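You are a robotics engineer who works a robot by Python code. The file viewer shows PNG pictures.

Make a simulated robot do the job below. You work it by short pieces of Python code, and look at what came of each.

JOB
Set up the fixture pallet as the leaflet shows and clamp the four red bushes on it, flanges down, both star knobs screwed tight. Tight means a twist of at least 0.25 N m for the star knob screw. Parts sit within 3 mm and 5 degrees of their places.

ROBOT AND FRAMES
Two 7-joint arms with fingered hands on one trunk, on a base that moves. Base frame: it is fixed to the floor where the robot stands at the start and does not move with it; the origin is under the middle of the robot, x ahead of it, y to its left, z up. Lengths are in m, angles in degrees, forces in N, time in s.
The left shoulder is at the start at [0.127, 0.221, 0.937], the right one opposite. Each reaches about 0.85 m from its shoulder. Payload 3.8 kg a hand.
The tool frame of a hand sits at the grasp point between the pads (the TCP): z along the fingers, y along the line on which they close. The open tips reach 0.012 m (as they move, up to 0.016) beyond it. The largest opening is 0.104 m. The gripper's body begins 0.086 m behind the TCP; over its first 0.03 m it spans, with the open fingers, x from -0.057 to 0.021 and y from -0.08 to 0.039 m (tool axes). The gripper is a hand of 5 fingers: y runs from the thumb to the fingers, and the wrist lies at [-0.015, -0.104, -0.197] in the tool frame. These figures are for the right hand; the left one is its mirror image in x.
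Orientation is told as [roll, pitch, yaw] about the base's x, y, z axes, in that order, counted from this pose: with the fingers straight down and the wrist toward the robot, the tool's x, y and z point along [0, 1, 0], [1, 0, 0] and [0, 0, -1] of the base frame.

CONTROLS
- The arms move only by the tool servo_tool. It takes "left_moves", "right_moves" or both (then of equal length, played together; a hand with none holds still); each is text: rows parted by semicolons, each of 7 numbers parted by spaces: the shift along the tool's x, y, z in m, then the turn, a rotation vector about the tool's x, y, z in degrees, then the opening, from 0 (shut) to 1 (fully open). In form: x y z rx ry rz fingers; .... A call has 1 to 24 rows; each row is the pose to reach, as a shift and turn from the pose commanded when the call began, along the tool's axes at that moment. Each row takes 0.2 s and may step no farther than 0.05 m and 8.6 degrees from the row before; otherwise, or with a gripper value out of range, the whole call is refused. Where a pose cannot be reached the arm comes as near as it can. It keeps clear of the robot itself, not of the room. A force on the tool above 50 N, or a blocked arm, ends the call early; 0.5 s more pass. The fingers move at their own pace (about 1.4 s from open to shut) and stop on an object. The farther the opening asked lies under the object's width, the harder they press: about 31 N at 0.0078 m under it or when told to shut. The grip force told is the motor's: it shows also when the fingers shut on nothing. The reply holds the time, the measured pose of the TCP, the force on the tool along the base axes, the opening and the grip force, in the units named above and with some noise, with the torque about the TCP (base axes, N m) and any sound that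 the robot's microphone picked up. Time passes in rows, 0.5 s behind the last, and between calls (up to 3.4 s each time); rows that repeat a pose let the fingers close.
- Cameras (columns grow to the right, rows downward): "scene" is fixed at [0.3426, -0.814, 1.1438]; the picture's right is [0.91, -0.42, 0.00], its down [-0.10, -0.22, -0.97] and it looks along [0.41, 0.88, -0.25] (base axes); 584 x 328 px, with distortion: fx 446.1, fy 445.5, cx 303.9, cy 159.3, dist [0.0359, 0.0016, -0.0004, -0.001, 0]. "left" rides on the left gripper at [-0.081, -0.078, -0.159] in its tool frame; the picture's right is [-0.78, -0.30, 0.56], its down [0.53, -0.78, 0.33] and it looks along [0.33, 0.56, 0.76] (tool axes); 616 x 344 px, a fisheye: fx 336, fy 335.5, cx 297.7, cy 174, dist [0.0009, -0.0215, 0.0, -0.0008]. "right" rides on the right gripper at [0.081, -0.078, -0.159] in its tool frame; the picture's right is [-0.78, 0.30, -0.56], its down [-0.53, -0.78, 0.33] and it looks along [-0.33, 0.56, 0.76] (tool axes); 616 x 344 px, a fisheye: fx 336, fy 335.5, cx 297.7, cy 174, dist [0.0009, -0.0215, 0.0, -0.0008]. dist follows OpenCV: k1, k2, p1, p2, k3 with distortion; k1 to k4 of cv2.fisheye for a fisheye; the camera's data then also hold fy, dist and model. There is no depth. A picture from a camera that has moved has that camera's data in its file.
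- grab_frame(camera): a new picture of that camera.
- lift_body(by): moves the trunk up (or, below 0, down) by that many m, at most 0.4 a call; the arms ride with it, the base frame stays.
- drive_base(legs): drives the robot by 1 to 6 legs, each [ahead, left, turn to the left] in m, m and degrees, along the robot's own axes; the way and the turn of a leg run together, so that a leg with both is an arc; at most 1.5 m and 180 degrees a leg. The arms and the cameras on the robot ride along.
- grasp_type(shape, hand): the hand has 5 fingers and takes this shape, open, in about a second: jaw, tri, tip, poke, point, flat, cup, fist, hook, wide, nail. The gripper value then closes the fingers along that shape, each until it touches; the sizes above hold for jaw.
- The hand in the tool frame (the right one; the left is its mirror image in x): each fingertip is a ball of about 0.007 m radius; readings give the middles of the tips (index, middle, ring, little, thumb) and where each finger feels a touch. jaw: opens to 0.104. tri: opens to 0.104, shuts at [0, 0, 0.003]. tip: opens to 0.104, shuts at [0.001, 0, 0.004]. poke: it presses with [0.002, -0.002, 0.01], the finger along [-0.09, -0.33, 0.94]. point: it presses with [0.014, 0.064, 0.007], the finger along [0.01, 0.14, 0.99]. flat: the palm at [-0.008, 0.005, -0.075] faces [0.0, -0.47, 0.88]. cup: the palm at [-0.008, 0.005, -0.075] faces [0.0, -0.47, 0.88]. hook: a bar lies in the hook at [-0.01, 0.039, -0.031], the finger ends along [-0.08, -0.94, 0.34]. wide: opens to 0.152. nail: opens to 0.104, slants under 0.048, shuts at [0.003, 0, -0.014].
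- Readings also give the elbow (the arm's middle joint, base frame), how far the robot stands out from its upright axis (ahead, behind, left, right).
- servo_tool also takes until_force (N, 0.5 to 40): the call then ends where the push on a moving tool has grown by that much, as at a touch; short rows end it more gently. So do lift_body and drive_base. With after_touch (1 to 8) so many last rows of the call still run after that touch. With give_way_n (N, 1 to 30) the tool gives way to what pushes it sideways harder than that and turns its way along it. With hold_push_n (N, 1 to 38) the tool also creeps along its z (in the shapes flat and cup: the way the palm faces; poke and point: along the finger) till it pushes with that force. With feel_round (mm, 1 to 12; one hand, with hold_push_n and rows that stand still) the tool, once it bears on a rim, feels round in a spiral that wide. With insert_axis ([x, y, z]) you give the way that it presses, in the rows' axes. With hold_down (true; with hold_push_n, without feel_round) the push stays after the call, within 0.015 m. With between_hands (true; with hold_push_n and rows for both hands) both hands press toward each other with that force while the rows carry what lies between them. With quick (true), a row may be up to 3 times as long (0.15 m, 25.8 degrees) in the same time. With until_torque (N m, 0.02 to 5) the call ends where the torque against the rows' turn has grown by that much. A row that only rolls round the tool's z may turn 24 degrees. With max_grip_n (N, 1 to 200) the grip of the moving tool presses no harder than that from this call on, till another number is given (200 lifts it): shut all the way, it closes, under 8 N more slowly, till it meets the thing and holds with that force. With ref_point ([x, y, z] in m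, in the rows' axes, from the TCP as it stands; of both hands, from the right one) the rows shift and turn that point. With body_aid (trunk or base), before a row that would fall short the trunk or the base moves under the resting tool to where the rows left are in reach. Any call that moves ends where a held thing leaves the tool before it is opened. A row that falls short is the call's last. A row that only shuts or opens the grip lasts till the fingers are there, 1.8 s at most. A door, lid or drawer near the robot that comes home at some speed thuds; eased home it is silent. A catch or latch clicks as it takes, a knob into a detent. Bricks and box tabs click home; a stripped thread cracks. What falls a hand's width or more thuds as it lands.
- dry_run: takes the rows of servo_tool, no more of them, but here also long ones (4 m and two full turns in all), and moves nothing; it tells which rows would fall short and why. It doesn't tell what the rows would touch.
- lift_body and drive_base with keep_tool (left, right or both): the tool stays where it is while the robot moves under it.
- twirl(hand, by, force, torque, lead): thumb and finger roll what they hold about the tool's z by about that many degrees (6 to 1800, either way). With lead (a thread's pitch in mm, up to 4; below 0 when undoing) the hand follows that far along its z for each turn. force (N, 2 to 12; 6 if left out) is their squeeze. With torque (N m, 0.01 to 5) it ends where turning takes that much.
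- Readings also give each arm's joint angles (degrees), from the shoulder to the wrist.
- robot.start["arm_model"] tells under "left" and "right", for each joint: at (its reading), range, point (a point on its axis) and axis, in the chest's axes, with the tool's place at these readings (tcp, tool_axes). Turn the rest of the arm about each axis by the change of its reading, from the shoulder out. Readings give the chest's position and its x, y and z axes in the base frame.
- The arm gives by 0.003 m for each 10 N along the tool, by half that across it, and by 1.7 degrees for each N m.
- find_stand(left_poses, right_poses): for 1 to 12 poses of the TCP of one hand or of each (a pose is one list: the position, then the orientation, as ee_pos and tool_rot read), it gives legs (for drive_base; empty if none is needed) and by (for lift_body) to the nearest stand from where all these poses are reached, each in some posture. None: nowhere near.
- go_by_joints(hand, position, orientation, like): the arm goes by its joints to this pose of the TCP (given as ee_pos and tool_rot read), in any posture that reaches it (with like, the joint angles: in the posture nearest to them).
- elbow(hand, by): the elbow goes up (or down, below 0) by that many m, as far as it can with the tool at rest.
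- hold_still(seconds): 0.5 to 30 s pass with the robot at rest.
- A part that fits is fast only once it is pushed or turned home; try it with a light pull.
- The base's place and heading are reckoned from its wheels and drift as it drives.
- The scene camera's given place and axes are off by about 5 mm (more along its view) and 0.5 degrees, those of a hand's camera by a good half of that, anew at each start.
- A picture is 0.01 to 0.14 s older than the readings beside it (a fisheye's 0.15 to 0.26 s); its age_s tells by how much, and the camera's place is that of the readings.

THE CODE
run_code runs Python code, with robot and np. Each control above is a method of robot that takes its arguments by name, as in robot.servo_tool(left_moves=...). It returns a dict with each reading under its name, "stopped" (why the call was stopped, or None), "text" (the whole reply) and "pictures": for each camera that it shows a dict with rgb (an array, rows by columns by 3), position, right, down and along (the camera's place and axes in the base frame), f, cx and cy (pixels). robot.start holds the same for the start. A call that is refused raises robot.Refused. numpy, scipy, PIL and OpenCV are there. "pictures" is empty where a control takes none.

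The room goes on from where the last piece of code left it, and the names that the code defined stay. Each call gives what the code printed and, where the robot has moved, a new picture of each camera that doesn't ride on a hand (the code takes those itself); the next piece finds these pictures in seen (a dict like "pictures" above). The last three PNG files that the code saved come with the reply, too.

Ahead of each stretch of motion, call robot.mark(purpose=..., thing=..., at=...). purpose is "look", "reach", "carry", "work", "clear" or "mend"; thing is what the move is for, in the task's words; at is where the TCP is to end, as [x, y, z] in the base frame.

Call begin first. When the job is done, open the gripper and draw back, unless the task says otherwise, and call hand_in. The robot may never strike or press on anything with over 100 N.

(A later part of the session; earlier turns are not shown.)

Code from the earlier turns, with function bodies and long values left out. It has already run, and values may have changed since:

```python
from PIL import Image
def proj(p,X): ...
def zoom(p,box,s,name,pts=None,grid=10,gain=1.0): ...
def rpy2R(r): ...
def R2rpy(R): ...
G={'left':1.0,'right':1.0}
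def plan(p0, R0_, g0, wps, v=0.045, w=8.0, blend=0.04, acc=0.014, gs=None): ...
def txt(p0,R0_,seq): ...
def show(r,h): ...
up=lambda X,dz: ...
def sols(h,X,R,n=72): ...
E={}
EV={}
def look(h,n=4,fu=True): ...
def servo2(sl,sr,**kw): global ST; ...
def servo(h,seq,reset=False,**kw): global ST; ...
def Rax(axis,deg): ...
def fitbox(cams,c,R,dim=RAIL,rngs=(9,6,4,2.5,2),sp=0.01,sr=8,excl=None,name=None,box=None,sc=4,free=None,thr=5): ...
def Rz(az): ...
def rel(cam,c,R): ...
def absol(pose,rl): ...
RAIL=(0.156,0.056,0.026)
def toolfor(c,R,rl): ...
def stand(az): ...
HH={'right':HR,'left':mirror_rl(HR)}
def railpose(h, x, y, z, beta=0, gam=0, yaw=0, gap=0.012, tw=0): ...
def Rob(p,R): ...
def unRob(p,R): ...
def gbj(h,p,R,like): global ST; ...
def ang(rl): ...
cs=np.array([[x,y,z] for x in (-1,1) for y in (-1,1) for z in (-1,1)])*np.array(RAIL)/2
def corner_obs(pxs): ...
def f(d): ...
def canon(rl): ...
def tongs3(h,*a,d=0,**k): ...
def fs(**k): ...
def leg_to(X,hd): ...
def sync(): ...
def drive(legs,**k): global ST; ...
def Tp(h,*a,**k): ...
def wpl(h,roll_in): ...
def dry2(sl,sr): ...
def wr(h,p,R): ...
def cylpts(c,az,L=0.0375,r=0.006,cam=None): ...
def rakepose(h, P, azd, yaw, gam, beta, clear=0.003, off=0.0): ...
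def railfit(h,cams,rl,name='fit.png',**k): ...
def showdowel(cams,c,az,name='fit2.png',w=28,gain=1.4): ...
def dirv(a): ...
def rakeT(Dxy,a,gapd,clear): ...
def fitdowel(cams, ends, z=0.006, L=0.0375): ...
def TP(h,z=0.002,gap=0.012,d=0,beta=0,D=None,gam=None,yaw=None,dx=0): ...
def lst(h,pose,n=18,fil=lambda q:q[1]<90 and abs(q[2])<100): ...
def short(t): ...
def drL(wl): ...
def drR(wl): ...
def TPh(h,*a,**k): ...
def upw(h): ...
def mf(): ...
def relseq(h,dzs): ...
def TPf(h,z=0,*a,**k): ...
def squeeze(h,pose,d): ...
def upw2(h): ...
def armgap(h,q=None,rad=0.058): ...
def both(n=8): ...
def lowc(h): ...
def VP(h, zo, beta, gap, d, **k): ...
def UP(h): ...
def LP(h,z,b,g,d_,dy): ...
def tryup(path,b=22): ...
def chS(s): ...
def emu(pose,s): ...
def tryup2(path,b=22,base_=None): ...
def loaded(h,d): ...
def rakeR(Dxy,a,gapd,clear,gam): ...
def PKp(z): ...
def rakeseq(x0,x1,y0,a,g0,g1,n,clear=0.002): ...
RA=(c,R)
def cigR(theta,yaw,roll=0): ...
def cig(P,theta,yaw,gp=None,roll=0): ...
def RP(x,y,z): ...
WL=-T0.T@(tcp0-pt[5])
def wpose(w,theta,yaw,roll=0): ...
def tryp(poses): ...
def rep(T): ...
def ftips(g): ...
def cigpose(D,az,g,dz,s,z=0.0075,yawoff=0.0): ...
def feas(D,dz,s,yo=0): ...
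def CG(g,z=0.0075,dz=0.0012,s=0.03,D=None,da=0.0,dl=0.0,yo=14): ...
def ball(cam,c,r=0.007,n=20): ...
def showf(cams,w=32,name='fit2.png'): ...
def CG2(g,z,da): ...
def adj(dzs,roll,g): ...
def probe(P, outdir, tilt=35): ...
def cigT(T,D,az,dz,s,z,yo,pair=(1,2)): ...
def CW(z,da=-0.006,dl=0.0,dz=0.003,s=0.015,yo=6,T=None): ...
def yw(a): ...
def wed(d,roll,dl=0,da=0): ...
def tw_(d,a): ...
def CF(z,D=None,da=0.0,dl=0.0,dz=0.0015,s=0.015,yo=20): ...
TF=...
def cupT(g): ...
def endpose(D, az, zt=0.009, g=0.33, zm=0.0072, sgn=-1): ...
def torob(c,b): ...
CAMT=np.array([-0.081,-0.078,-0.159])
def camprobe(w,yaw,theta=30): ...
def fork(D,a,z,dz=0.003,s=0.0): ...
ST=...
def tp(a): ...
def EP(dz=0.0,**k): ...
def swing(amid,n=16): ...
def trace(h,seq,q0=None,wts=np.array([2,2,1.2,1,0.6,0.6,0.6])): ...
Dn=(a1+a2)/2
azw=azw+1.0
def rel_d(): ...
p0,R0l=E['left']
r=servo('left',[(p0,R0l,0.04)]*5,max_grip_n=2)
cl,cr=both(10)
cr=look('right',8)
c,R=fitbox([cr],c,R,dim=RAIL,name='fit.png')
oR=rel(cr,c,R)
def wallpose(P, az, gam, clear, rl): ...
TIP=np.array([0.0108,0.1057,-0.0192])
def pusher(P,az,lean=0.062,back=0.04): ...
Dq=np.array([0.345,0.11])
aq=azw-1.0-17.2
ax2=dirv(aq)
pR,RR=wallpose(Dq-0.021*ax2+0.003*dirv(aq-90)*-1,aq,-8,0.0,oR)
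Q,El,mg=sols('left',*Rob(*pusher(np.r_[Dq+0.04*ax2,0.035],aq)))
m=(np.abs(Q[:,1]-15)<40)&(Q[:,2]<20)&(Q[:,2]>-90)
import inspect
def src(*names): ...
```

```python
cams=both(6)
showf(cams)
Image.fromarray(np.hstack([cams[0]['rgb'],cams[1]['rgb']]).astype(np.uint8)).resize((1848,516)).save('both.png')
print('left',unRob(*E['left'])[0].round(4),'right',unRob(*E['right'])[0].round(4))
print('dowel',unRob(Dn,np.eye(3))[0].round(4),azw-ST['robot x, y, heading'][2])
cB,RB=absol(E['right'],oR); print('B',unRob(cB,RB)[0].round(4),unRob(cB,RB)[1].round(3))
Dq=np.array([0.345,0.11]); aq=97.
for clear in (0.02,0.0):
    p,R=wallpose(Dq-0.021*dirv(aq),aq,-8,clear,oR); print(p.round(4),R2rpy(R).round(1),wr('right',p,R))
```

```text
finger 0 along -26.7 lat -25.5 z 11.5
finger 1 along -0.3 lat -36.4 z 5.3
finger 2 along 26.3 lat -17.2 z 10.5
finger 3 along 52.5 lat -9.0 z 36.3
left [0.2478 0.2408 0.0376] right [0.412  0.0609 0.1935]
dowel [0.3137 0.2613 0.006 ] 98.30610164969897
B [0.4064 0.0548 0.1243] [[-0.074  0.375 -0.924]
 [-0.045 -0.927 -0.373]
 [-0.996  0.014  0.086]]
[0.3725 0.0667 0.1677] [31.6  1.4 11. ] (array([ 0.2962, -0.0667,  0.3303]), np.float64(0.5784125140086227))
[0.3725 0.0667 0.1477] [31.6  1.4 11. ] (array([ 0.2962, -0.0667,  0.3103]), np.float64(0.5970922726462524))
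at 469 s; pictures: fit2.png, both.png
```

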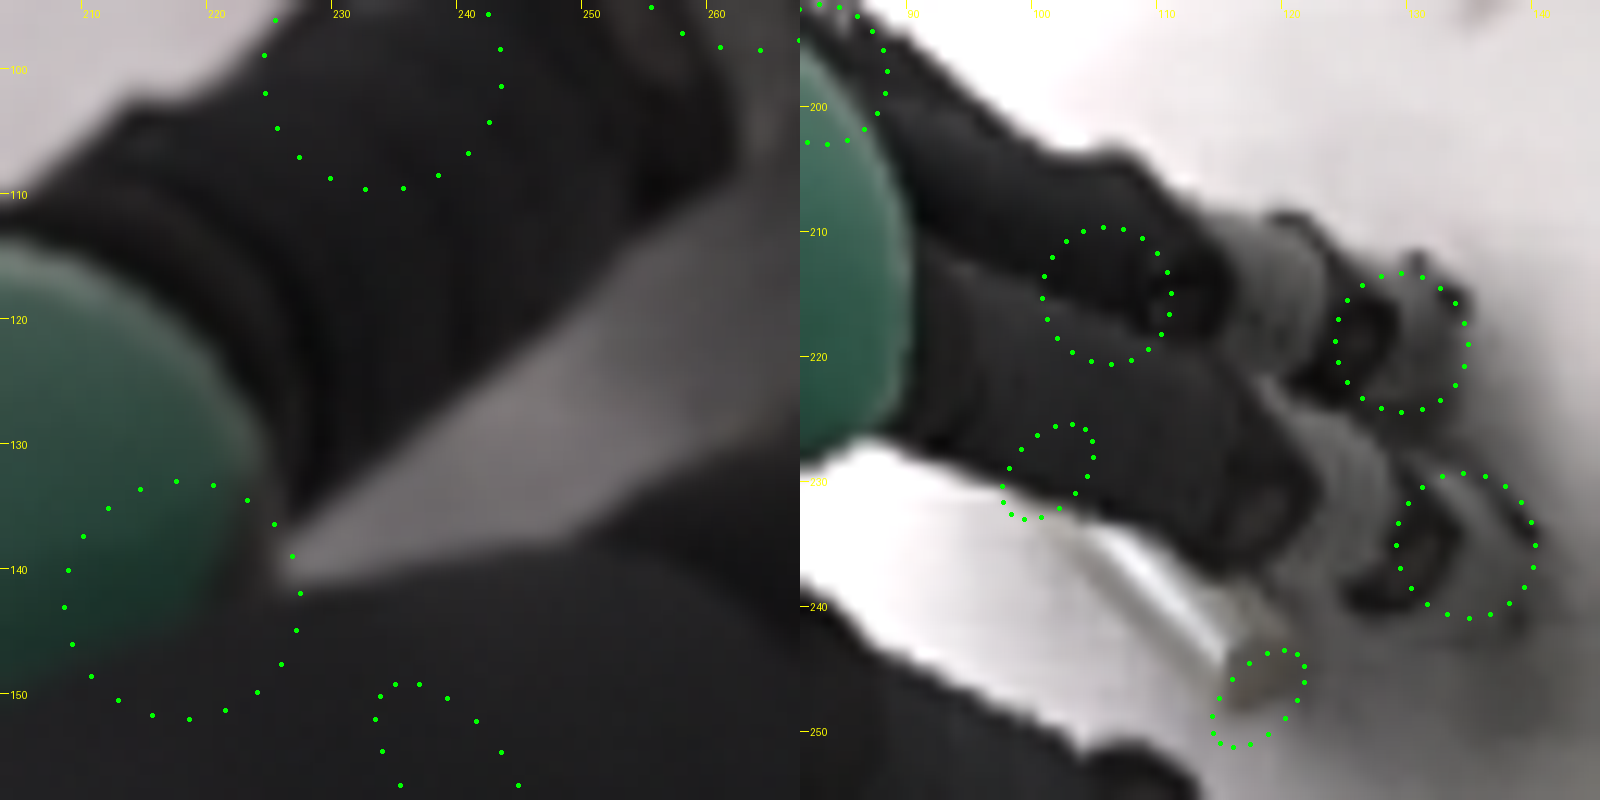

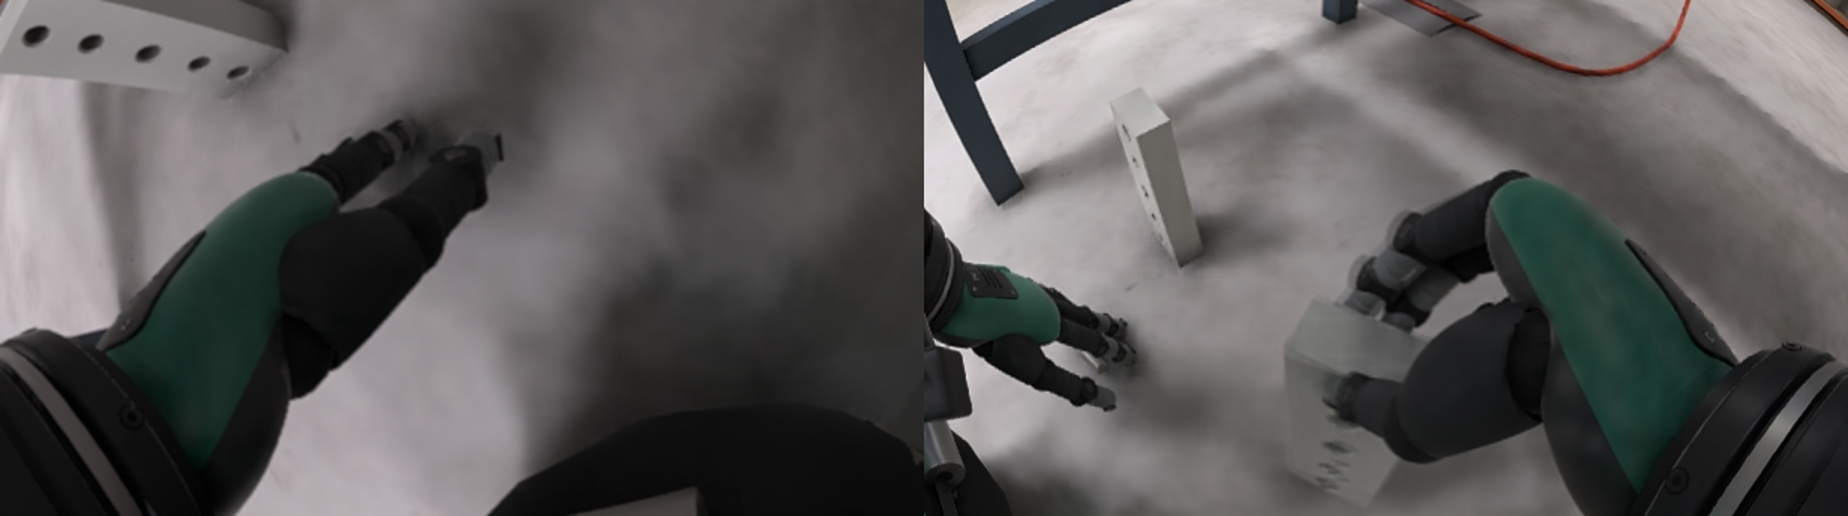

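```python
HH['right']=oR
p,R=E['left']
seq=[(up(p,z),R,g) for z,g in ((0.005,0.04),(0.013,0.04),(0.023,0.2),(0.032,0.5),(0.038,0.8),(0.04,1.0))]
d=robot.dry_run(left_moves=txt(p,R,seq))['text']; print(d.split('\n')[0])
for q,m in trace('left',seq): print(q.round(0),round(m,1),armgap('left',q))
print(wr('left',*unRob(*seq[-1][:2])))
```

```text
every row is in reach
[ 27.  13. -40.  32.  -4. -17.  53.] 29.6 0.051
[ 24.  16. -40.  39.  -3. -21.  53.] 36.6 0.053
[ 21.  18. -40.  45.  -2. -24.  53.] 41.2 0.056
[ 20.  20. -40.  51.  -2. -26.  54.] 43.3 0.058
[ 18.  21. -40.  54.  -2. -28.  53.] 44.4 0.059
[ 18.  22. -40.  55.  -1. -28.  53.] 44.7 0.059
(array([0.2502, 0.2434, 0.3013]), np.float64(0.5762330180066118))
at 471 s; pictures: scene
```

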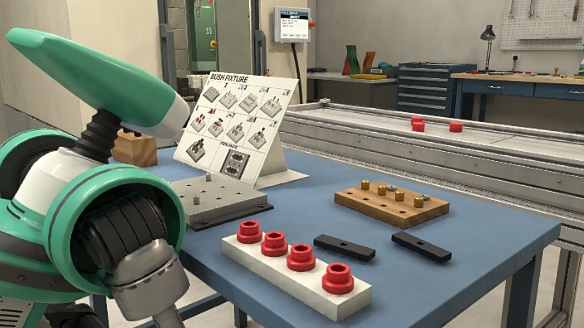

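```python
robot.mark(purpose="mend",thing="dropped steel dowel",at=[float(x) for x in seq[-1][0]])
r=servo('left',seq,max_grip_n=20)
dr=unRob(Dn,np.eye(3))[0]; leg=[float(dr[0]-Dq[0]),float(dr[1]-Dq[1]),0.]; print(leg)
pe=E['left'][0]+Rz(17.2)@np.array([leg[0],leg[1],0])
robot.mark(purpose="mend",thing="dropped steel dowel",at=[float(x) for x in pe])
r=drive([leg])
r=robot.grasp_type(shape='flat',hand='left'); ST=r; G['left']=1.0; show(r,'left'); print(r['left_fingertips'])
cams=both(6); showdowel(cams,Dn,azw)
Image.fromarray(np.hstack([cams[0]['rgb'],cams[1]['rgb']]).astype(np.uint8)).resize((1848,516)).save('both.png')
print(unRob(Dn,np.eye(3))[0])
```

```text
t 473.4 left [0.3208 0.3401 0.0773] [3.7, 29.5, 27.6] F [0.4, 0.0, 0.6] T [-0.01, 0.0, -0.05] gap 0.059 grip 0.1 q [18.2, 21.9, -39.6, 54.8, 0.7, -29.0, 51.6] stopped: None
    left joints allow a turn about the tool's z of: [20.0, -30.0]
    meas-aim mm [ 0.6  0.6 -0.3] deg [-0.44  0.81 -0.03] meas-chain [ 0.7 -0.2  0.1]
[-0.03129599177360781, 0.15131312758072896, 0.0]
t 475.1 [0.0844, 0.173, 17.4] [0.1318 0.1403 0.    ] None F [0.0, -0.2, -0.8] [0.2, 0.4, -2.7] out [0.473, 0.38, 0.388, 0.364]
t 476.0 left [0.2457 0.4728 0.0774] [3.8, 29.5, 27.5] F [0.4, 1.0, 0.9] T [-0.04, 0.0, 0.0] gap 0.0 grip 0.0 q [18.2, 21.9, -39.6, 54.8, 0.7, -29.0, 51.5] stopped: None
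[[-0.0122, 0.0948, -0.0241], [0.0112, 0.1056, -0.0199], [0.0326, 0.0973, -0.0239], [0.0555, 0.0762, -0.0356], [-0.041, 0.0557, -0.0456]]
[0.3406 0.1098 0.006 ]
at 476 s; pictures: scene, fit2.png, both.png
```

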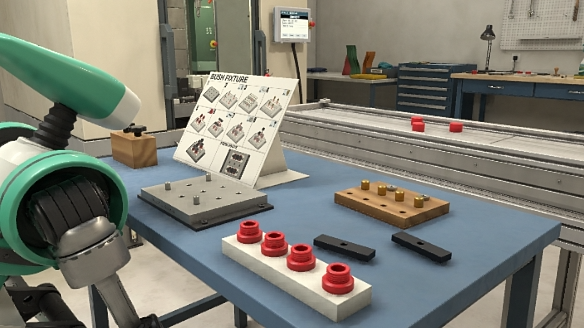

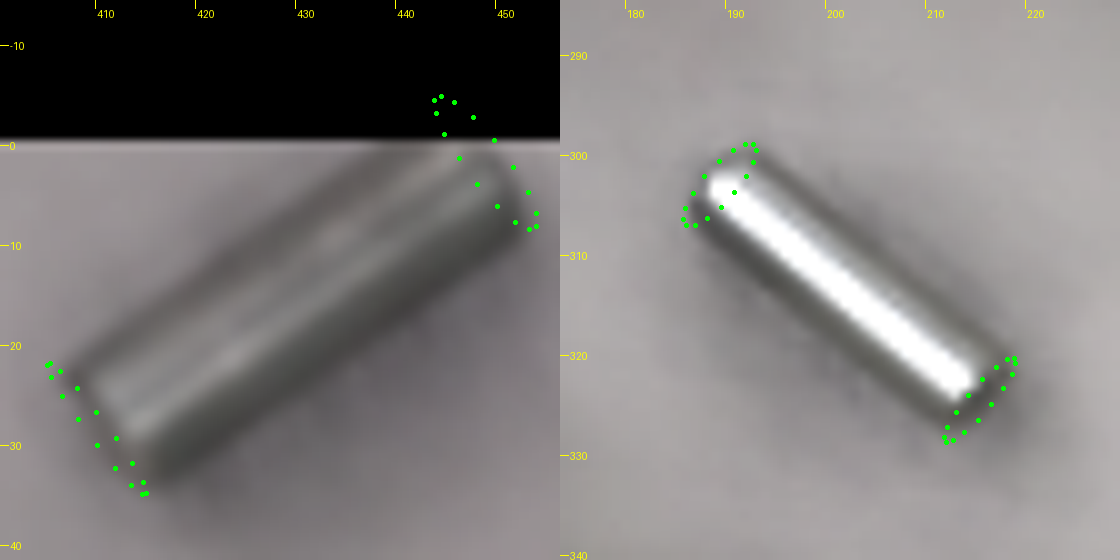

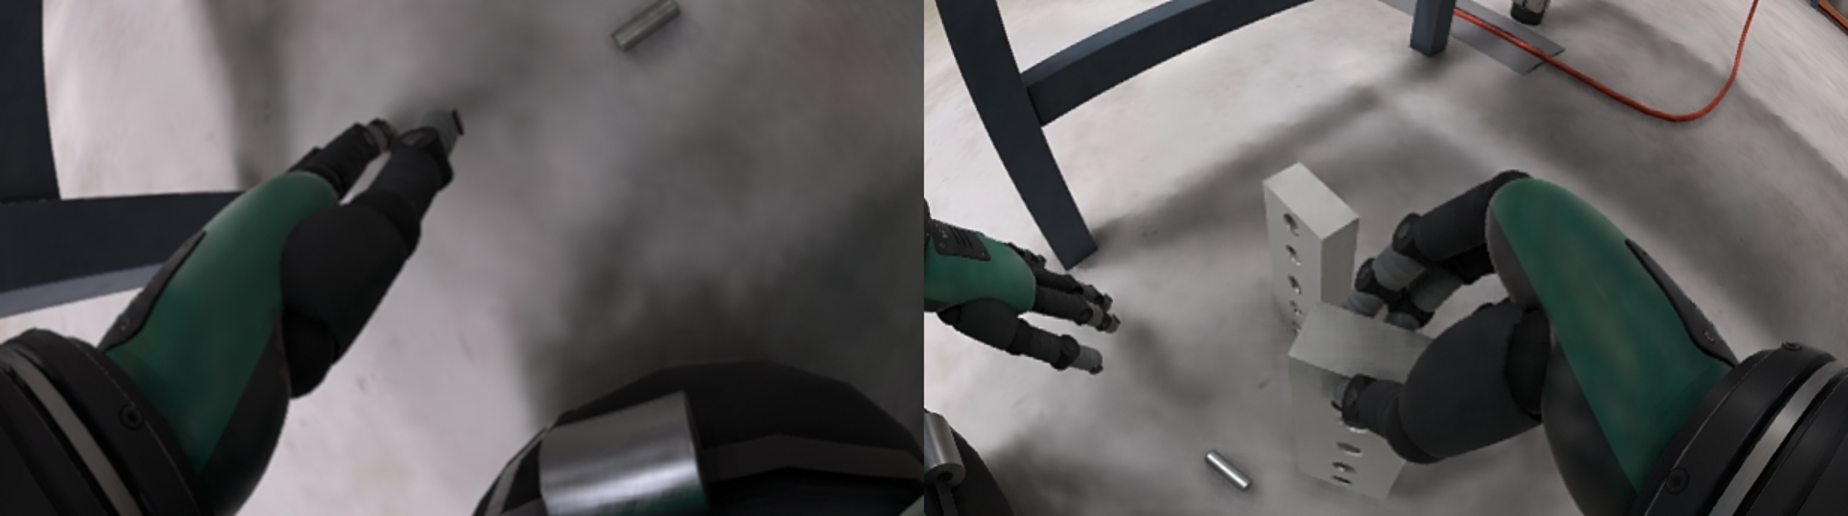

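```python
Dq=unRob(Dn,np.eye(3))[0][:2]; aq=azw-ST['robot x, y, heading'][2]; print(Dq,aq)
# refine the dowel's ends from both pictures
c_,az_,L_=fitdowel(cams,[[(450.0,2.0),(410.3,28.4)],[(215.4,324.4),(189.6,303.0)]]); print(unRob(c_,np.eye(3))[0],az_-17.4,L_)
aq=97.5
Wf=Dq-0.0215*dirv(aq)
pw0,Rw=Rob(*wallpose(Wf,aq,-9,0.0,oR))
print(wr('right',*unRob(pw0,Rw)))
sr=plan(*E['right'],0,[(up(pw0,0.018),Rw,0),(up(pw0,0.005),Rw,0)],v=0.02,w=5,acc=0.006,blend=0.012)
for (q,m),s in zip(trace('right',sr),sr): 
    cB,RB=absol(s[:2],oR); print(q.round(0),round(m,1),armgap('right',q),unRob(cB+RB[:,0]*0.078,RB)[0].round(3))
P0=np.r_[Wf+0.060*dirv(aq),0.022]
pl,Rl=Rob(*pusher(P0,aq)); print(unRob(pl,Rl)[0],R2rpy(unRob(pl,Rl)[1]),wr('left',*unRob(pl,Rl)))
# path planned for the fingertip
def tipplan(T0,R0_,wps,g=1.0,**k):
    s=plan(T0,R0_,g,[(t,R,g) for t,R in wps],**k); return [(t-R@TIP,R,g) for t,R,g in s]
T0=E['left'][0]+E['left'][1]@TIP
sl=tipplan(T0,E['left'][1],[(RP(*P0),Rl)],v=0.025,w=7.5,acc=0.008)
print(len(sl),len(sr))
for (q,m),s in zip(trace('left',sl),sl):
    p,R=unRob(*s[:2]); T=p+TF@R.T
    print(q.round(0),round(m,1),armgap('left',q),'wr',wr('left',p,R)[0].round(3),round(wr('left',p,R)[1],3),'mid',T[1].round(3),'thumb',T[4].round(3),'little',T[3].round(3),'cam',(p+R@CAMT).round(2))
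dry2(sl,sr)
print(unRob(*RA)[0])
```

```text
[0.3406 0.1098] 98.20610164969898
[[array([0.3428, 0.0907, 0.006 ]), array([0.3379, 0.1283, 0.006 ])], [array([0.3432, 0.0914, 0.006 ]), array([0.338 , 0.1283, 0.006 ])]]
[0.3405 0.1097 0.006 ] 97.6983057462958 0.037556122360755576
(array([ 0.2987, -0.0671,  0.3117]), np.float64(0.596274358197106))
[ 44.  16. -75.  57. 111.   0. -43.] 38.9 0.046 [0.391 0.049 0.045]
[ 43.  15. -75.  57. 110.   3. -41.] 38.3 0.049 [0.384 0.051 0.041]
[ 42.  14. -76.  56. 110.   6. -39.] 37.3 0.052 [0.372 0.054 0.034]
[ 41.  13. -77.  54. 109.   9. -35.] 36.1 0.054 [0.36  0.057 0.027]
[ 40.  12. -78.  53. 108.  12. -31.] 34.7 0.056 [0.349 0.06  0.02 ]
[ 40.  10. -79.  48.  99.  13. -21.] 32.7 0.055 [0.347 0.061 0.012]
[ 41.   9. -79.  46.  94.  13. -15.] 31.6 0.054 [0.347 0.061 0.007]
[0.3458 0.0837 0.1081] [-15.7164  62.1019  85.2444] (array([0.2878, 0.2042, 0.2875]), np.float64(0.5968453260320207))
15 7
[ 18.  22. -40.  55.   2. -29.  53.] 44.6 0.089 wr [0.25  0.238 0.302] 0.575 mid [0.341 0.262 0.043] thumb [0.322 0.203 0.09 ] little [0.315 0.301 0.074] cam [0.27 0.15 0.25]
[ 19.  21. -40.  55.   5. -29.  54.] 44.2 0.089 wr [0.254 0.234 0.303] 0.575 mid [0.341 0.256 0.042] thumb [0.327 0.198 0.091] little [0.312 0.294 0.072] cam [0.28 0.14 0.25]
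[ 19.  20. -39.  55.  10. -30.  56.] 43.2 0.089 wr [0.261 0.228 0.303] 0.576 mid [0.34  0.248 0.04 ] thumb [0.334 0.19  0.092] little [0.308 0.283 0.069] cam [0.3  0.14 0.26]
[ 20.  19. -38.  54.  14. -30.  58.] 42.3 0.088 wr [0.267 0.223 0.304] 0.576 mid [0.34  0.238 0.038] thumb [0.341 0.184 0.093] little [0.304 0.271 0.067] cam [0.31 0.14 0.26]
[ 20.  18. -37.  54.  19. -30.  60.] 41.4 0.088 wr [0.273 0.219 0.304] 0.577 mid [0.339 0.229 0.037] thumb [0.348 0.178 0.094] little [0.301 0.259 0.064] cam [0.33 0.14 0.27]
[ 21.  17. -37.  53.  23. -30.  62.] 40.5 0.088 wr [0.278 0.216 0.304] 0.578 mid [0.339 0.22  0.035] thumb [0.354 0.173 0.095] little [0.297 0.247 0.062] cam [0.34 0.14 0.27]
[ 21.  17. -36.  52.  28. -29.  64.] 39.6 0.087 wr [0.282 0.214 0.303] 0.58 mid [0.338 0.211 0.033] thumb [0.36  0.169 0.095] little [0.294 0.234 0.059] cam [0.35 0.14 0.27]
[ 22.  16. -35.  51.  33. -29.  66.] 38.7 0.087 wr [0.285 0.212 0.302] 0.582 mid [0.338 0.202 0.032] thumb [0.365 0.166 0.095] little [0.292 0.221 0.058] cam [0.37 0.15 0.27]
[ 22.  15. -34.  50.  38. -28.  67.] 37.8 0.086 wr [0.288 0.21  0.301] 0.584 mid [0.337 0.193 0.03 ] thumb [0.369 0.163 0.094] little [0.29  0.208 0.056] cam [0.38 0.15 0.27]
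[ 23.  14. -33.  49.  43. -27.  68.] 37.0 0.086 wr [0.29  0.209 0.299] 0.586 mid [0.337 0.184 0.028] thumb [0.373 0.161 0.093] little [0.288 0.194 0.054] cam [0.38 0.16 0.27]
[ 23.  13. -33.  48.  49. -26.  69.] 36.1 0.086 wr [0.291 0.208 0.297] 0.589 mid [0.336 0.174 0.027] thumb [0.376 0.16  0.092] little [0.287 0.18  0.053] cam [0.39 0.17 0.27]
[ 23.  12. -32.  46.  55. -24.  69.] 35.2 0.085 wr [0.291 0.207 0.294] 0.591 mid [0.336 0.165 0.025] thumb [0.378 0.159 0.09 ] little [0.287 0.167 0.052] cam [0.39 0.18 0.27]
[ 24.  11. -31.  44.  61. -23.  69.] 34.3 0.085 wr [0.29  0.205 0.291] 0.594 mid [0.336 0.156 0.023] thumb [0.379 0.158 0.088] little [0.287 0.154 0.051] cam [0.39 0.19 0.26]
[ 24.  11. -30.  43.  66. -22.  68.] 33.5 0.085 wr [0.289 0.205 0.289] 0.596 mid [0.335 0.151 0.022] thumb [0.379 0.157 0.086] little [0.288 0.145 0.051] cam [0.39 0.2  0.26]
[ 24.  10. -30.  42.  68. -22.  67.] 33.3 0.084 wr [0.288 0.204 0.287] 0.597 mid [0.335 0.148 0.022] thumb [0.379 0.157 0.085] little [0.288 0.141 0.051] cam [0.39 0.2  0.26]
every row is in reach
[0.4707 0.1572 0.0768]
at 476 s; pictures: scene
```

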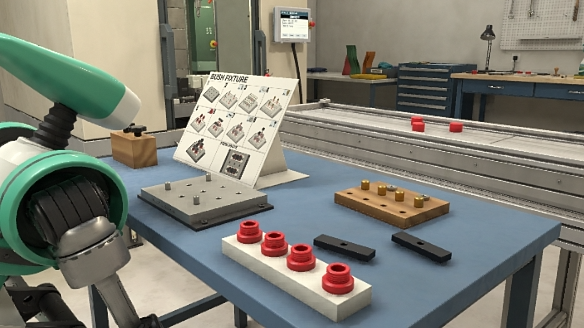

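```python
robot.mark(purpose="mend",thing="dropped steel dowel",at=[float(x) for x in sl[-1][0]])
r=servo2(sl+[sl[-1]]*2,sr); print(mf())
cams=both(6); showf(cams,w=45)
Image.fromarray(np.hstack([cams[0]['rgb'],cams[1]['rgb']]).astype(np.uint8)).resize((1848,516)).save('both.png')
o2=railfit('right',cams,oR)
```

```text
t 480.8 left [0.3896 0.358  0.1072] [-15.5, 62.1, 102.6] F [0.4, 0.2, 0.2] T [-0.01, 0.01, 0.01] gap 0.0 grip 0.0 q [21.9, 5.0, -15.3, 42.8, 58.5, -27.1, 61.9] stopped: None
    left_mean force: [0.03, -0.02, -0.01]
    left joints allow a turn about the tool's z of: [10.0, -20.0]
    right joints allow a turn about the tool's z of: [0.0, 0.0]
t 480.8 right [0.4189 0.3457 0.1531] [31.6, 2.3, 29.0] F [0.5, 0.1, -2.8] T [0.06, -0.04, 0.0] gap 0.0131 grip 28.3 q [41.3, 8.7, -80.4, 45.9, 94.6, 13.2, -15.1] stopped: None
    right_mean force: [0.07, -0.12, -2.58]
    right_touch: [[0.0101, 0.0105, 0.0033], [-0.0126, 0.0078, 0.003], -, -, [0.0005, -0.0157, 0.0007]]
    left joints allow a turn about the tool's z of: [10.0, -20.0]
    right joints allow a turn about the tool's z of: [0.0, 0.0]
[array([ 0.03, -0.02, -0.01]), array([ 0.07, -0.12, -2.58])]
finger 0 along 38.6 lat -22.3 z 38.4
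finger 1 along 39.2 lat -0.4 z 23.2
finger 2 along 36.1 lat 21.0 z 30.5
finger 3 along 39.6 lat 47.4 z 51.5
fitbox: shift [0.5 0.9 1.6] turn [ 1.  -1.6  0.5] n 148 inl 116
right in hand [-36.4  -8.8  56.6] (np.float64(-31.02), np.float64(-4.67)) normal [ 0.095 -0.995 -0.038] | robot: bottom [350.8  62.2   8.6] axis [-0.121 -0.013 -0.993] yaw 8.0
at 481 s; pictures: scene, fit2.png, both.png, fit.png
```

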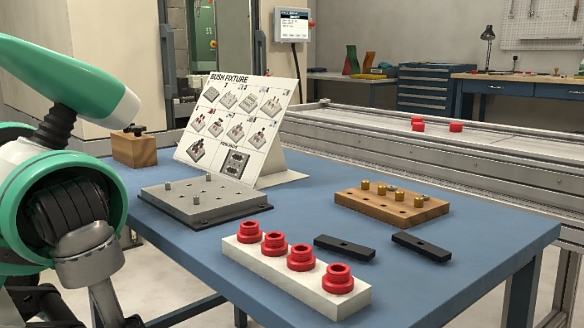

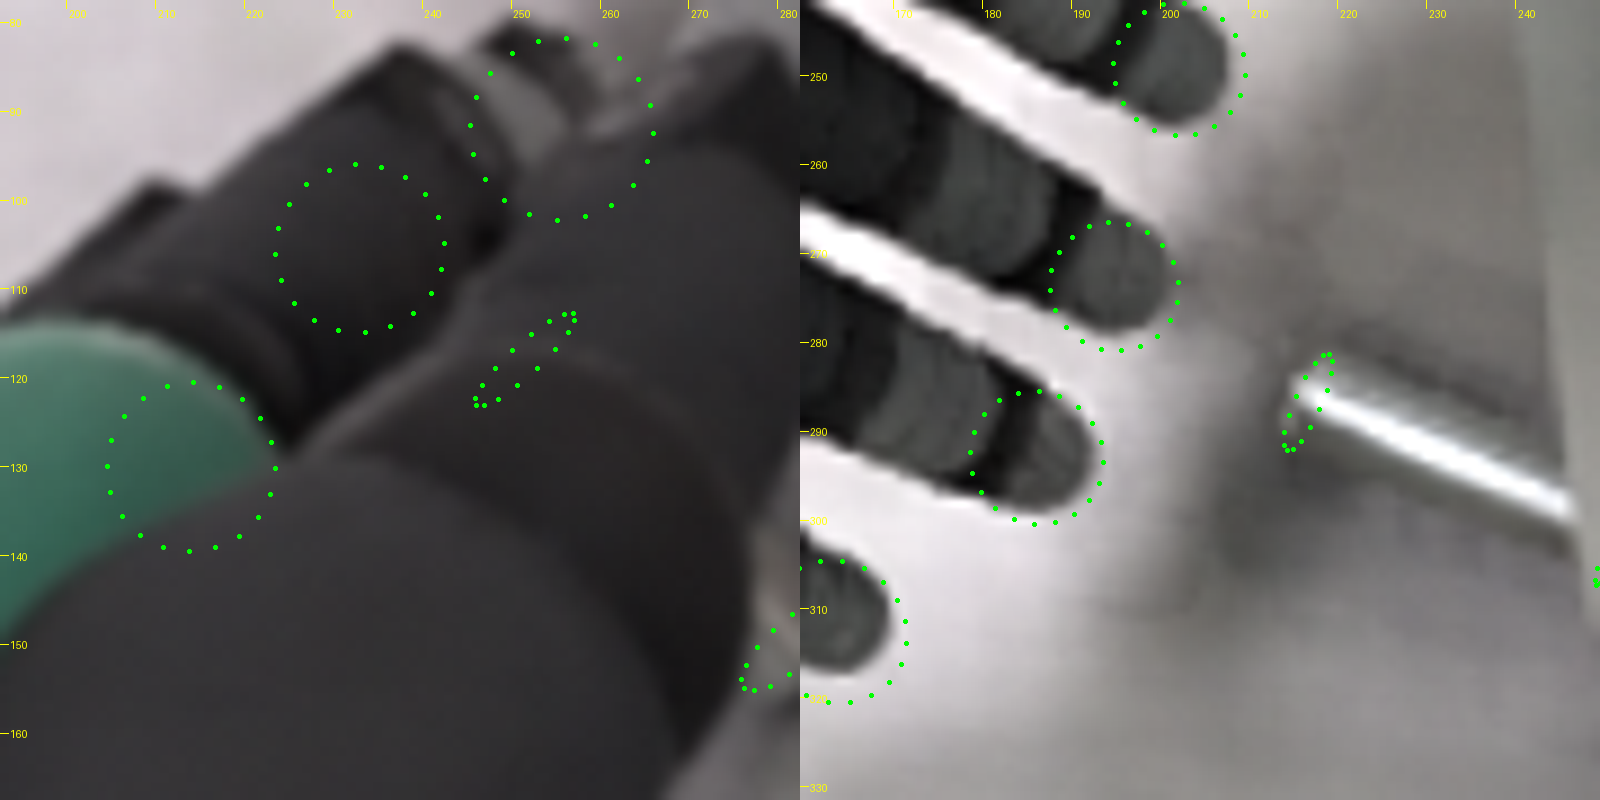

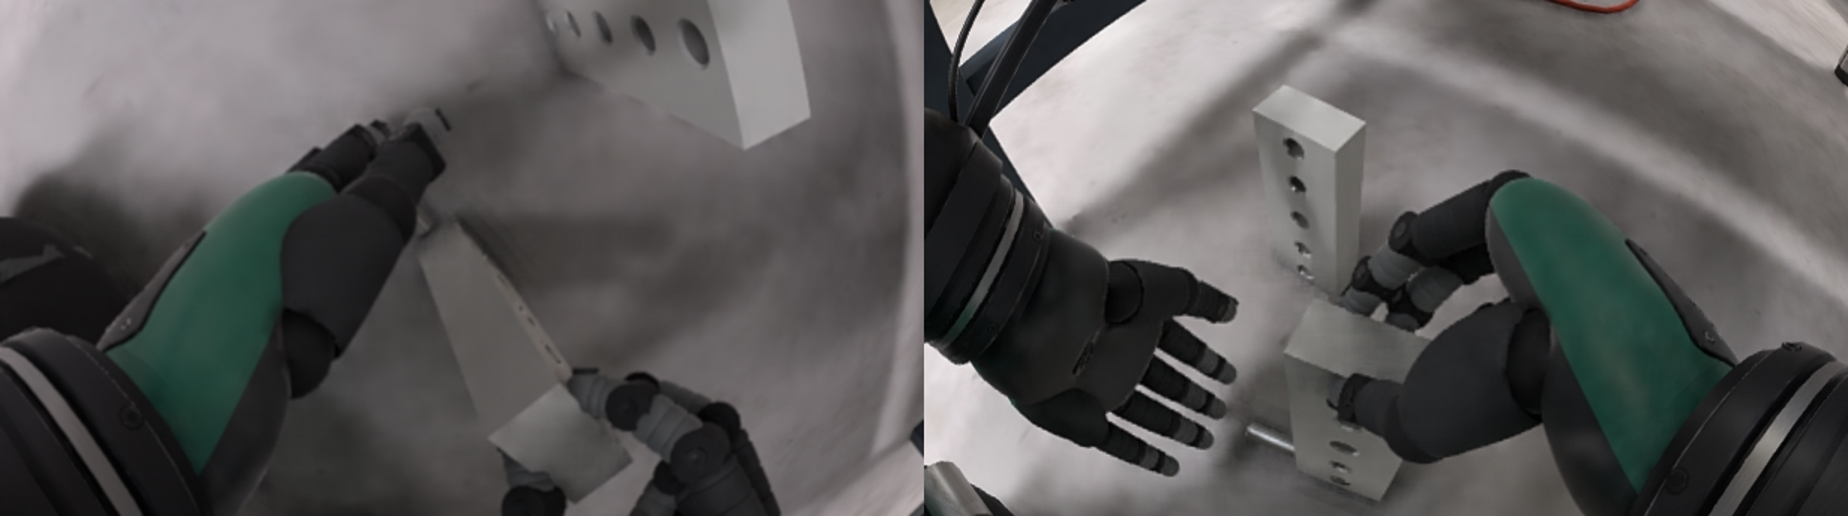

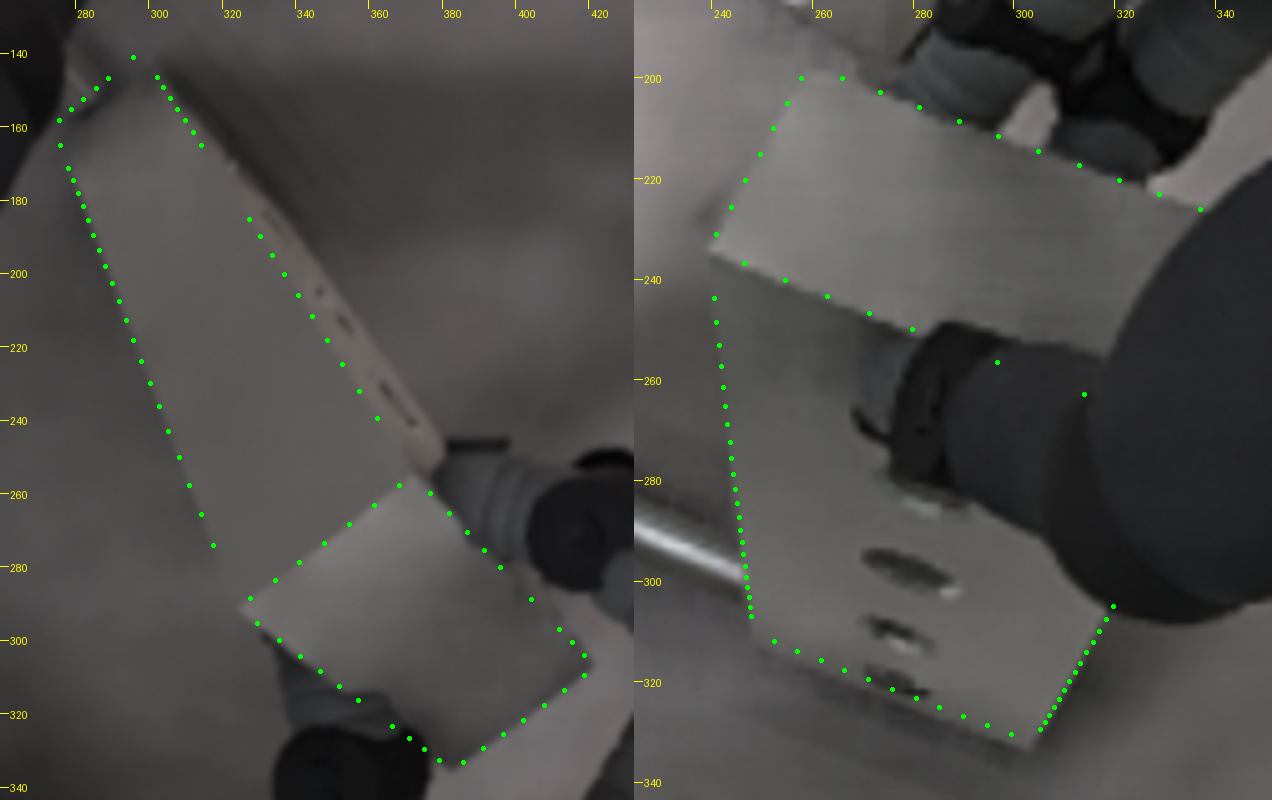

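```python
oR=o2; HH['right']=oR
p,R=E['right']; sh=Rz(17.4)@np.array([-0.002,-0.0012,0])
robot.mark(purpose="mend",thing="dropped steel dowel",at=[float(x) for x in up(p+sh,-0.008)])
seq=[(up(p+sh*k,-z),R,0) for k,z in ((0.6,0.002),(1,0.004),(1,0.0055),(1,0.0065),(1,0.0073),(1,0.008),(1,0.0085),(1,0.0085),(1,0.0085))]
r=servo('right',seq,until_force=7); print(mf())
```

```text
t 482.0 right [0.4187 0.3453 0.15  ] [31.7, 2.3, 29.0] F [-0.5, 0.6, -2.2] T [0.06, -0.06, -0.01] gap 0.0131 grip 28.2 q [41.8, 8.2, -81.9, 44.4, 91.7, 13.9, -10.8] stopped: None
    right_touch: [[0.0112, 0.0111, 0.003], [-0.0121, 0.0091, 0.0029], -, -, [-0.0001, -0.0157, 0.0017]]
    right hand out of reach, approached as far as the arm can: row 5 (row 5: the arm would meet the robot's body; short by 0.004 m and 0.0 degrees)
    right joints allow a turn about the tool's z of: [0.0, 0.0]
    meas-aim mm [ 1.4 -0.2  5.6] deg [0.03 0.04 0.05] meas-chain [ 1.4 -0.2  5.6]
[array([nan, nan, nan]), array([nan, nan, nan])]
at 482 s; pictures: scene
```

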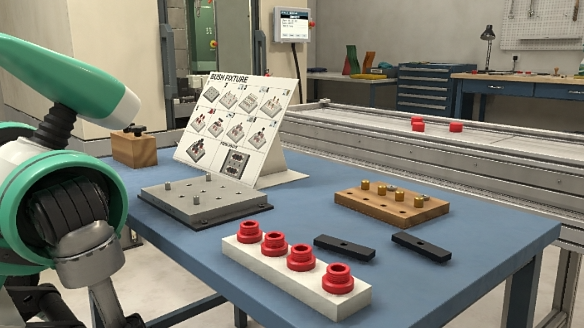

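```python
cams=both(4)
p,R=E['right']; print(unRob(p,R)[0],wr('right',*unRob(p,R)))
cB,RB=absol((p,R),oR); print('lowest',(cB+cs@RB.T)[:,2].min(), unRob(cB+RB[:,0]*0.078,RB)[0])
foot=cB+RB[:,0]*0.078; ay=np.r_[dirv(azw),0]
for a in (0,2,3,4):
    Q=Rax(ay,a); R2=Q@R; p2=foot+Q@(p-foot); c2,RB2=absol((p2,R2),oR); lo=(c2+cs@RB2.T)[:,2].min()
    seq=[(up(p2,-lo+z),R2,0) for z in (0.003,0.001,-0.001,-0.003,-0.005)]
    print(a,wr('right',*unRob(*seq[3][:2])),robot.dry_run(right_moves=txt(p,R,seq))['text'].split('\n')[0][:200],[armgap('right',q) for q,m in trace('right',seq)][-1])
```

```text
[0.3704 0.0662 0.1496] (array([ 0.2979, -0.0677,  0.3135]), np.float64(0.5942922486827277))
lowest 0.0035607412136017674 [0.3502 0.0617 0.0053]
0 (array([ 0.2979, -0.0677,  0.3069]), np.float64(0.6004328211641133)) right hand would fall short: row 3, 4, 5 (row 3: the arm would meet the robot's body; short by 0.004 m and 0.0 degrees; no clear posture reaches the last pose from here; with body_aid the robot looks  0.049
2 (array([ 0.3086, -0.0662,  0.3096]), np.float64(0.6009388232823545)) every row is in reach 0.046
3 (array([ 0.3139, -0.0654,  0.3108]), np.float64(0.6014098096511956)) every row is in reach 0.046
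4 (array([ 0.3193, -0.0646,  0.312 ]), np.float64(0.6020253775270946)) every row is in reach 0.045
at 482 s; pictures: scene
```

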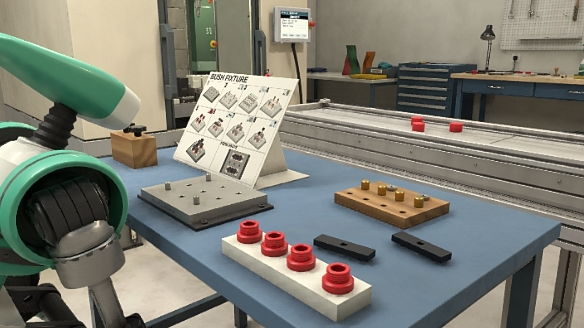

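```python
Q=Rax(ay,2.5); R2=Q@R; p2=foot+Q@(p-foot)+Rz(17.4)@np.array([-0.002,-0.001,0]); c2,RB2=absol((p2,R2),oR); lo=(c2+cs@RB2.T)[:,2].min()
seq=[(up(p2,-lo+z),R2,0) for z in (0.003,0.0015,0.0005,-0.0003,-0.001,-0.0017,-0.0022,-0.0022,-0.0022,-0.0022)]
d=robot.dry_run(right_moves=txt(p,R,seq))['text'].split('\n')[0]; print(d)
if 'every row' in d:
    robot.mark(purpose="mend",thing="dropped steel dowel",at=[float(x) for x in seq[-1][0]])
    r=servo('right',seq,until_force=8); print(mf())
```

```text
every row is in reach
t 483.9 right [0.4233 0.3449 0.1469] [31.9, 4.9, 29.0] F [0.2, 1.1, -0.3] T [0.07, -0.09, 0.01] gap 0.0143 grip 28.0 q [42.4, 7.3, -80.1, 42.8, 93.3, 10.3, -12.1] stopped: stopped in row 7 (right hand): the force on the tool changed by as much as was asked; the commanded pose now lies on the row's line, as far along as the tool got
    right_touch: [[0.0081, 0.0115, 0.0032], [-0.01, 0.0093, 0.0063], -, -, [-0.0001, -0.016, 0.0034]]
    right joints allow a turn about the tool's z of: [0.0, 0.0]
    stopped in row 7 (right hand): the force on the tool changed by as much as was asked; the commanded pose now lies on the row's line, as far along as the tool got
    meas-aim mm [ 0.7 -2.2  3.6] deg [-0.04  0.18 -0.02] meas-chain None
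[array([nan, nan, nan]), array([nan, nan, nan])]
at 484 s; pictures: scene
```

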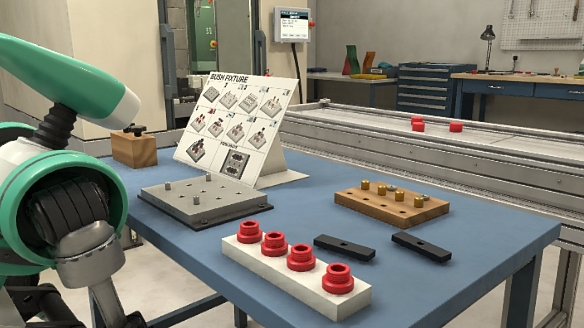

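```python
cams=both(6)
azd=17.4+97.7; Dn=c_.copy(); azw=azd
TIPc=np.array(ST['left_fingertips'][1]); print(TIPc,TIP)
pl,Rl=E['left']; Tn=pl+Rl@TIP
tgt=np.r_[Dn[:2]+0.031*dirv(azd),0.0105]
sl=[(Tn+(tgt-Tn)*k-Rl@TIP,Rl,1.0) for k in (0.2,0.5,0.8,1,1,1,1)]
p,R=E['right']; sr=[(up(p,-z),R,0) for z in (0.0006,0.0012,0.0018,0.0018,0.0018,0.0018,0.0018)]
if dry2(sl,sr):
    robot.mark(purpose="mend",thing="dropped steel dowel",at=[float(x) for x in sl[-1][0]])
    r=servo2(sl,sr); print(mf())
    cams=both(6); showf(cams[1:],w=35)
```

```text
[ 0.0114  0.1062 -0.0193] [ 0.0108  0.1057 -0.0192]
every row is in reach
t 485.5 left [0.392  0.3507 0.0954] [-15.6, 62.1, 102.5] F [-0.3, -0.5, -0.1] T [0.01, -0.01, 0.02] gap 0.0 grip 0.1 q [27.0, 2.2, -13.8, 32.0, 65.6, -24.6, 51.4] stopped: None
    left_mean force: [-0.16, 0.11, -0.02]
    left joints allow a turn about the tool's z of: [0.0, -20.0]
    right joints allow a turn about the tool's z of: [0.0, 0.0]
t 485.5 right [0.4248 0.3455 0.1465] [32.0, 4.8, 29.0] F [0.6, -0.4, 4.8] T [0.07, 0.0, -0.01] gap 0.0157 grip 28.2 q [42.8, 7.1, -81.0, 42.2, 91.6, 10.5, -9.3] stopped: None
    right_mean force: [1.25, -0.55, 4.04]
    right_touch: [[0.0025, 0.012, 0.0025], [-0.008, 0.0092, 0.0067], -, -, [-0.0016, -0.0164, 0.0056]]
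    left joints allow a turn about the tool's z of: [0.0, -20.0]
    right joints allow a turn about the tool's z of: [0.0, 0.0]
[array([-0.16,  0.11, -0.02]), array([ 1.25, -0.55,  4.04])]
finger 0 along 33.0 lat -21.3 z 23.9
finger 1 along 33.5 lat 0.6 z 8.7
finger 2 along 31.1 lat 22.4 z 16.4
finger 3 along 33.6 lat 48.3 z 37.0
at 486 s; pictures: scene, fit2.png
```

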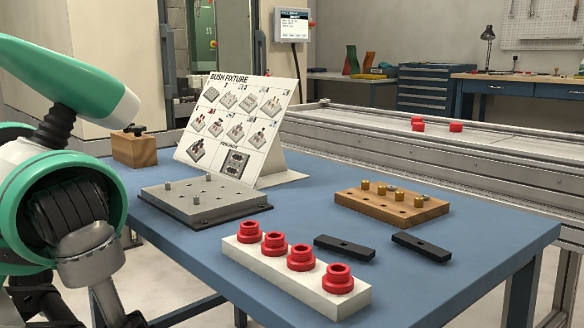

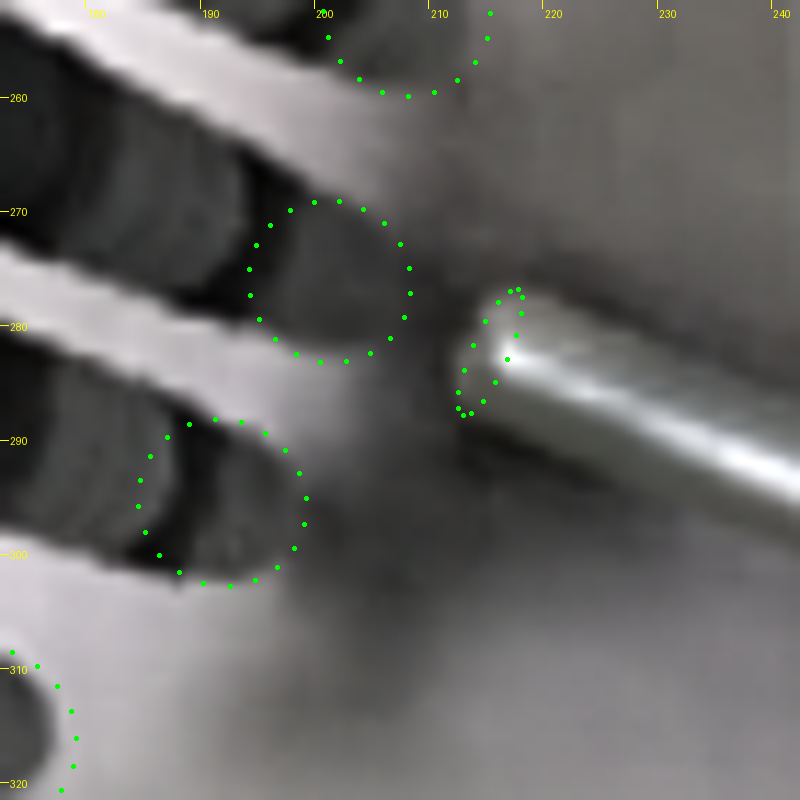

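```python
ea=np.r_[dirv(azd),0]; el=np.r_[dirv(azd+90),0]; ez=np.array([0,0,1.])
CP=np.array([31.,0,10.5])   # commanded ball centre (mm): along the dowel from its middle, across, height
Rl=E['left'][1]
def fing(pts,hold=3,**kw):
    global CP
    p,R=E['left']; M=np.c_[ea,el,ez]
    seq=[(p+M@(np.array(q)-CP)/1000,R,1.0) for q in list(pts)+[pts[-1]]*hold]
    r=robot.servo_tool(left_moves=txt(p,R,seq),**kw); globals()['ST']=r; CP=np.array(pts[-1],float); E['left']=(seq[-1][0],R)
    F=np.array(r.get('left_mean force',r['left_force'])); Fr=np.array(r.get('right_mean force',r['right_force']))
    T=np.array(r['left_ee_pos'])+rpy2R(r['left_tool_rot'])@np.array(r['left_fingertips'][1])
    print('t',r['time_s'],'cmd',CP.round(1),'meas',(M.T@(T-np.r_[Dn[:2],0])*1000).round(1),'F',(M.T@F).round(2),'right F',(M.T@Fr).round(2),'touch',r.get('left_touch'),r['stopped'],[l for l in r['text'].split('\n') if 'reach' in l or 'sound' in l or 'heard' in l]); return M.T@F
robot.mark(purpose="mend",thing="dropped steel dowel",at=[float(x) for x in up(E['left'][0],-0.002)])
F=fing([(30.5,0,9.5),(30,0,8.5)])
```

```text
t 486.8 cmd [30.   0.   8.5] meas [31.2  0.9  7.8] F [0.92 0.93 7.95] right F [-1.18 -0.42  5.65] touch [None, [0.0147, 0.1121, -0.0162], None, None, None] None []
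at 487 s; pictures: scene
```

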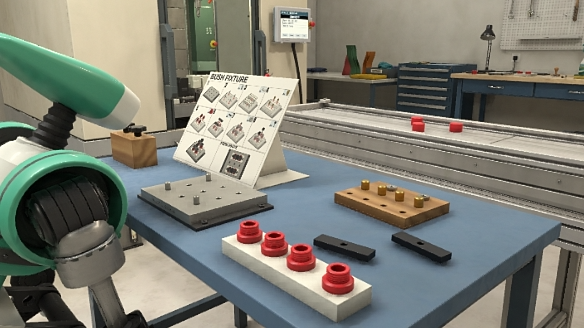

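```python
robot.mark(purpose="mend",thing="dropped steel dowel",at=[float(x) for x in E['left'][0]-0.010*ea+0.004*ez])
F=fing([(30,0,10.5),(29,-0.2,12.3),(27,-0.3,12.4),(25,-0.3,12.4),(23.5,-0.3,12.4),(22,-0.3,12.4),(20.5,-0.3,12.4)],hold=4)
def peek(w=32,name='fit2.png',ctr=None,pts=None):
    Es=dict(E); EVs=dict(EV); EV['right']=None; c=look('right',4); E.update(Es); EV.update(EVs)
    u_=proj(c,Dn if ctr is None else ctr)[0].astype(int); zoom(c,(u_[0]-w,u_[1]-w,u_[0]+w,u_[1]+w),400/w,name,gain=1.5,pts=pts(c) if pts else None); return c
cr=peek(36)
```

```text
t 489.1 cmd [20.5 -0.3 12.4] meas [23.2  0.1 11. ] F [ 0.07 -0.11  0.38] right F [-1.25 -0.11 10.42] touch None None []
at 489 s; pictures: scene, fit2.png
```

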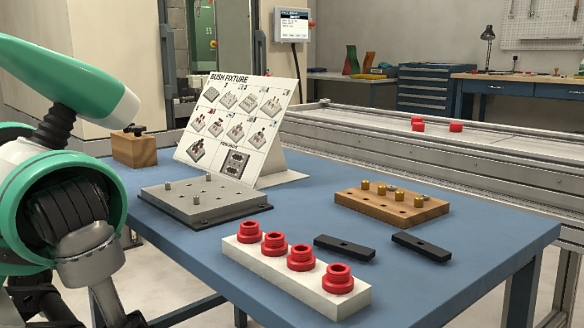

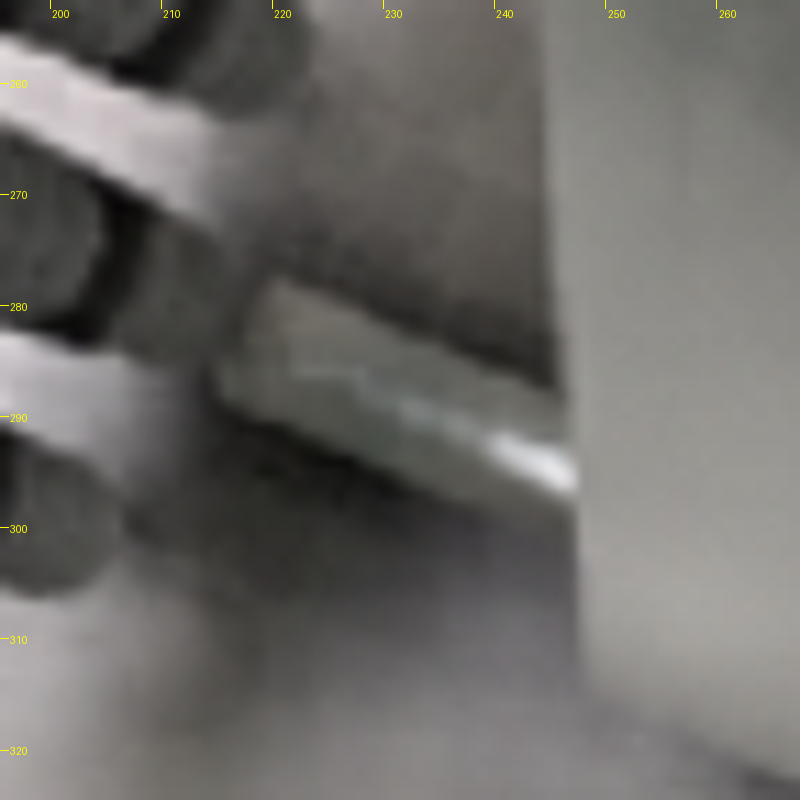

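```python
F=fing([(19.2,-0.3,12.4),(18,-0.3,12.4)],hold=4)
if F[0]<1.2: F=fing([(17,-0.3,12.4),(16,-0.3,12.4)],hold=4)
cr=peek(36)
```

```text
t 490.6 cmd [18.  -0.3 12.4] meas [20.   0.  11.5] F [ 0.29 -0.29  0.12] right F [-0.04  1.18 13.29] touch None None []
t 492.7 cmd [16.  -0.3 12.4] meas [19.7 -0.2  9.8] F [0.82 0.08 0.4 ] right F [-1.44  1.05 13.68] touch [None, [0.0109, 0.1039, -0.0148], None, None, None] None []
at 493 s; pictures: scene, fit2.png
```

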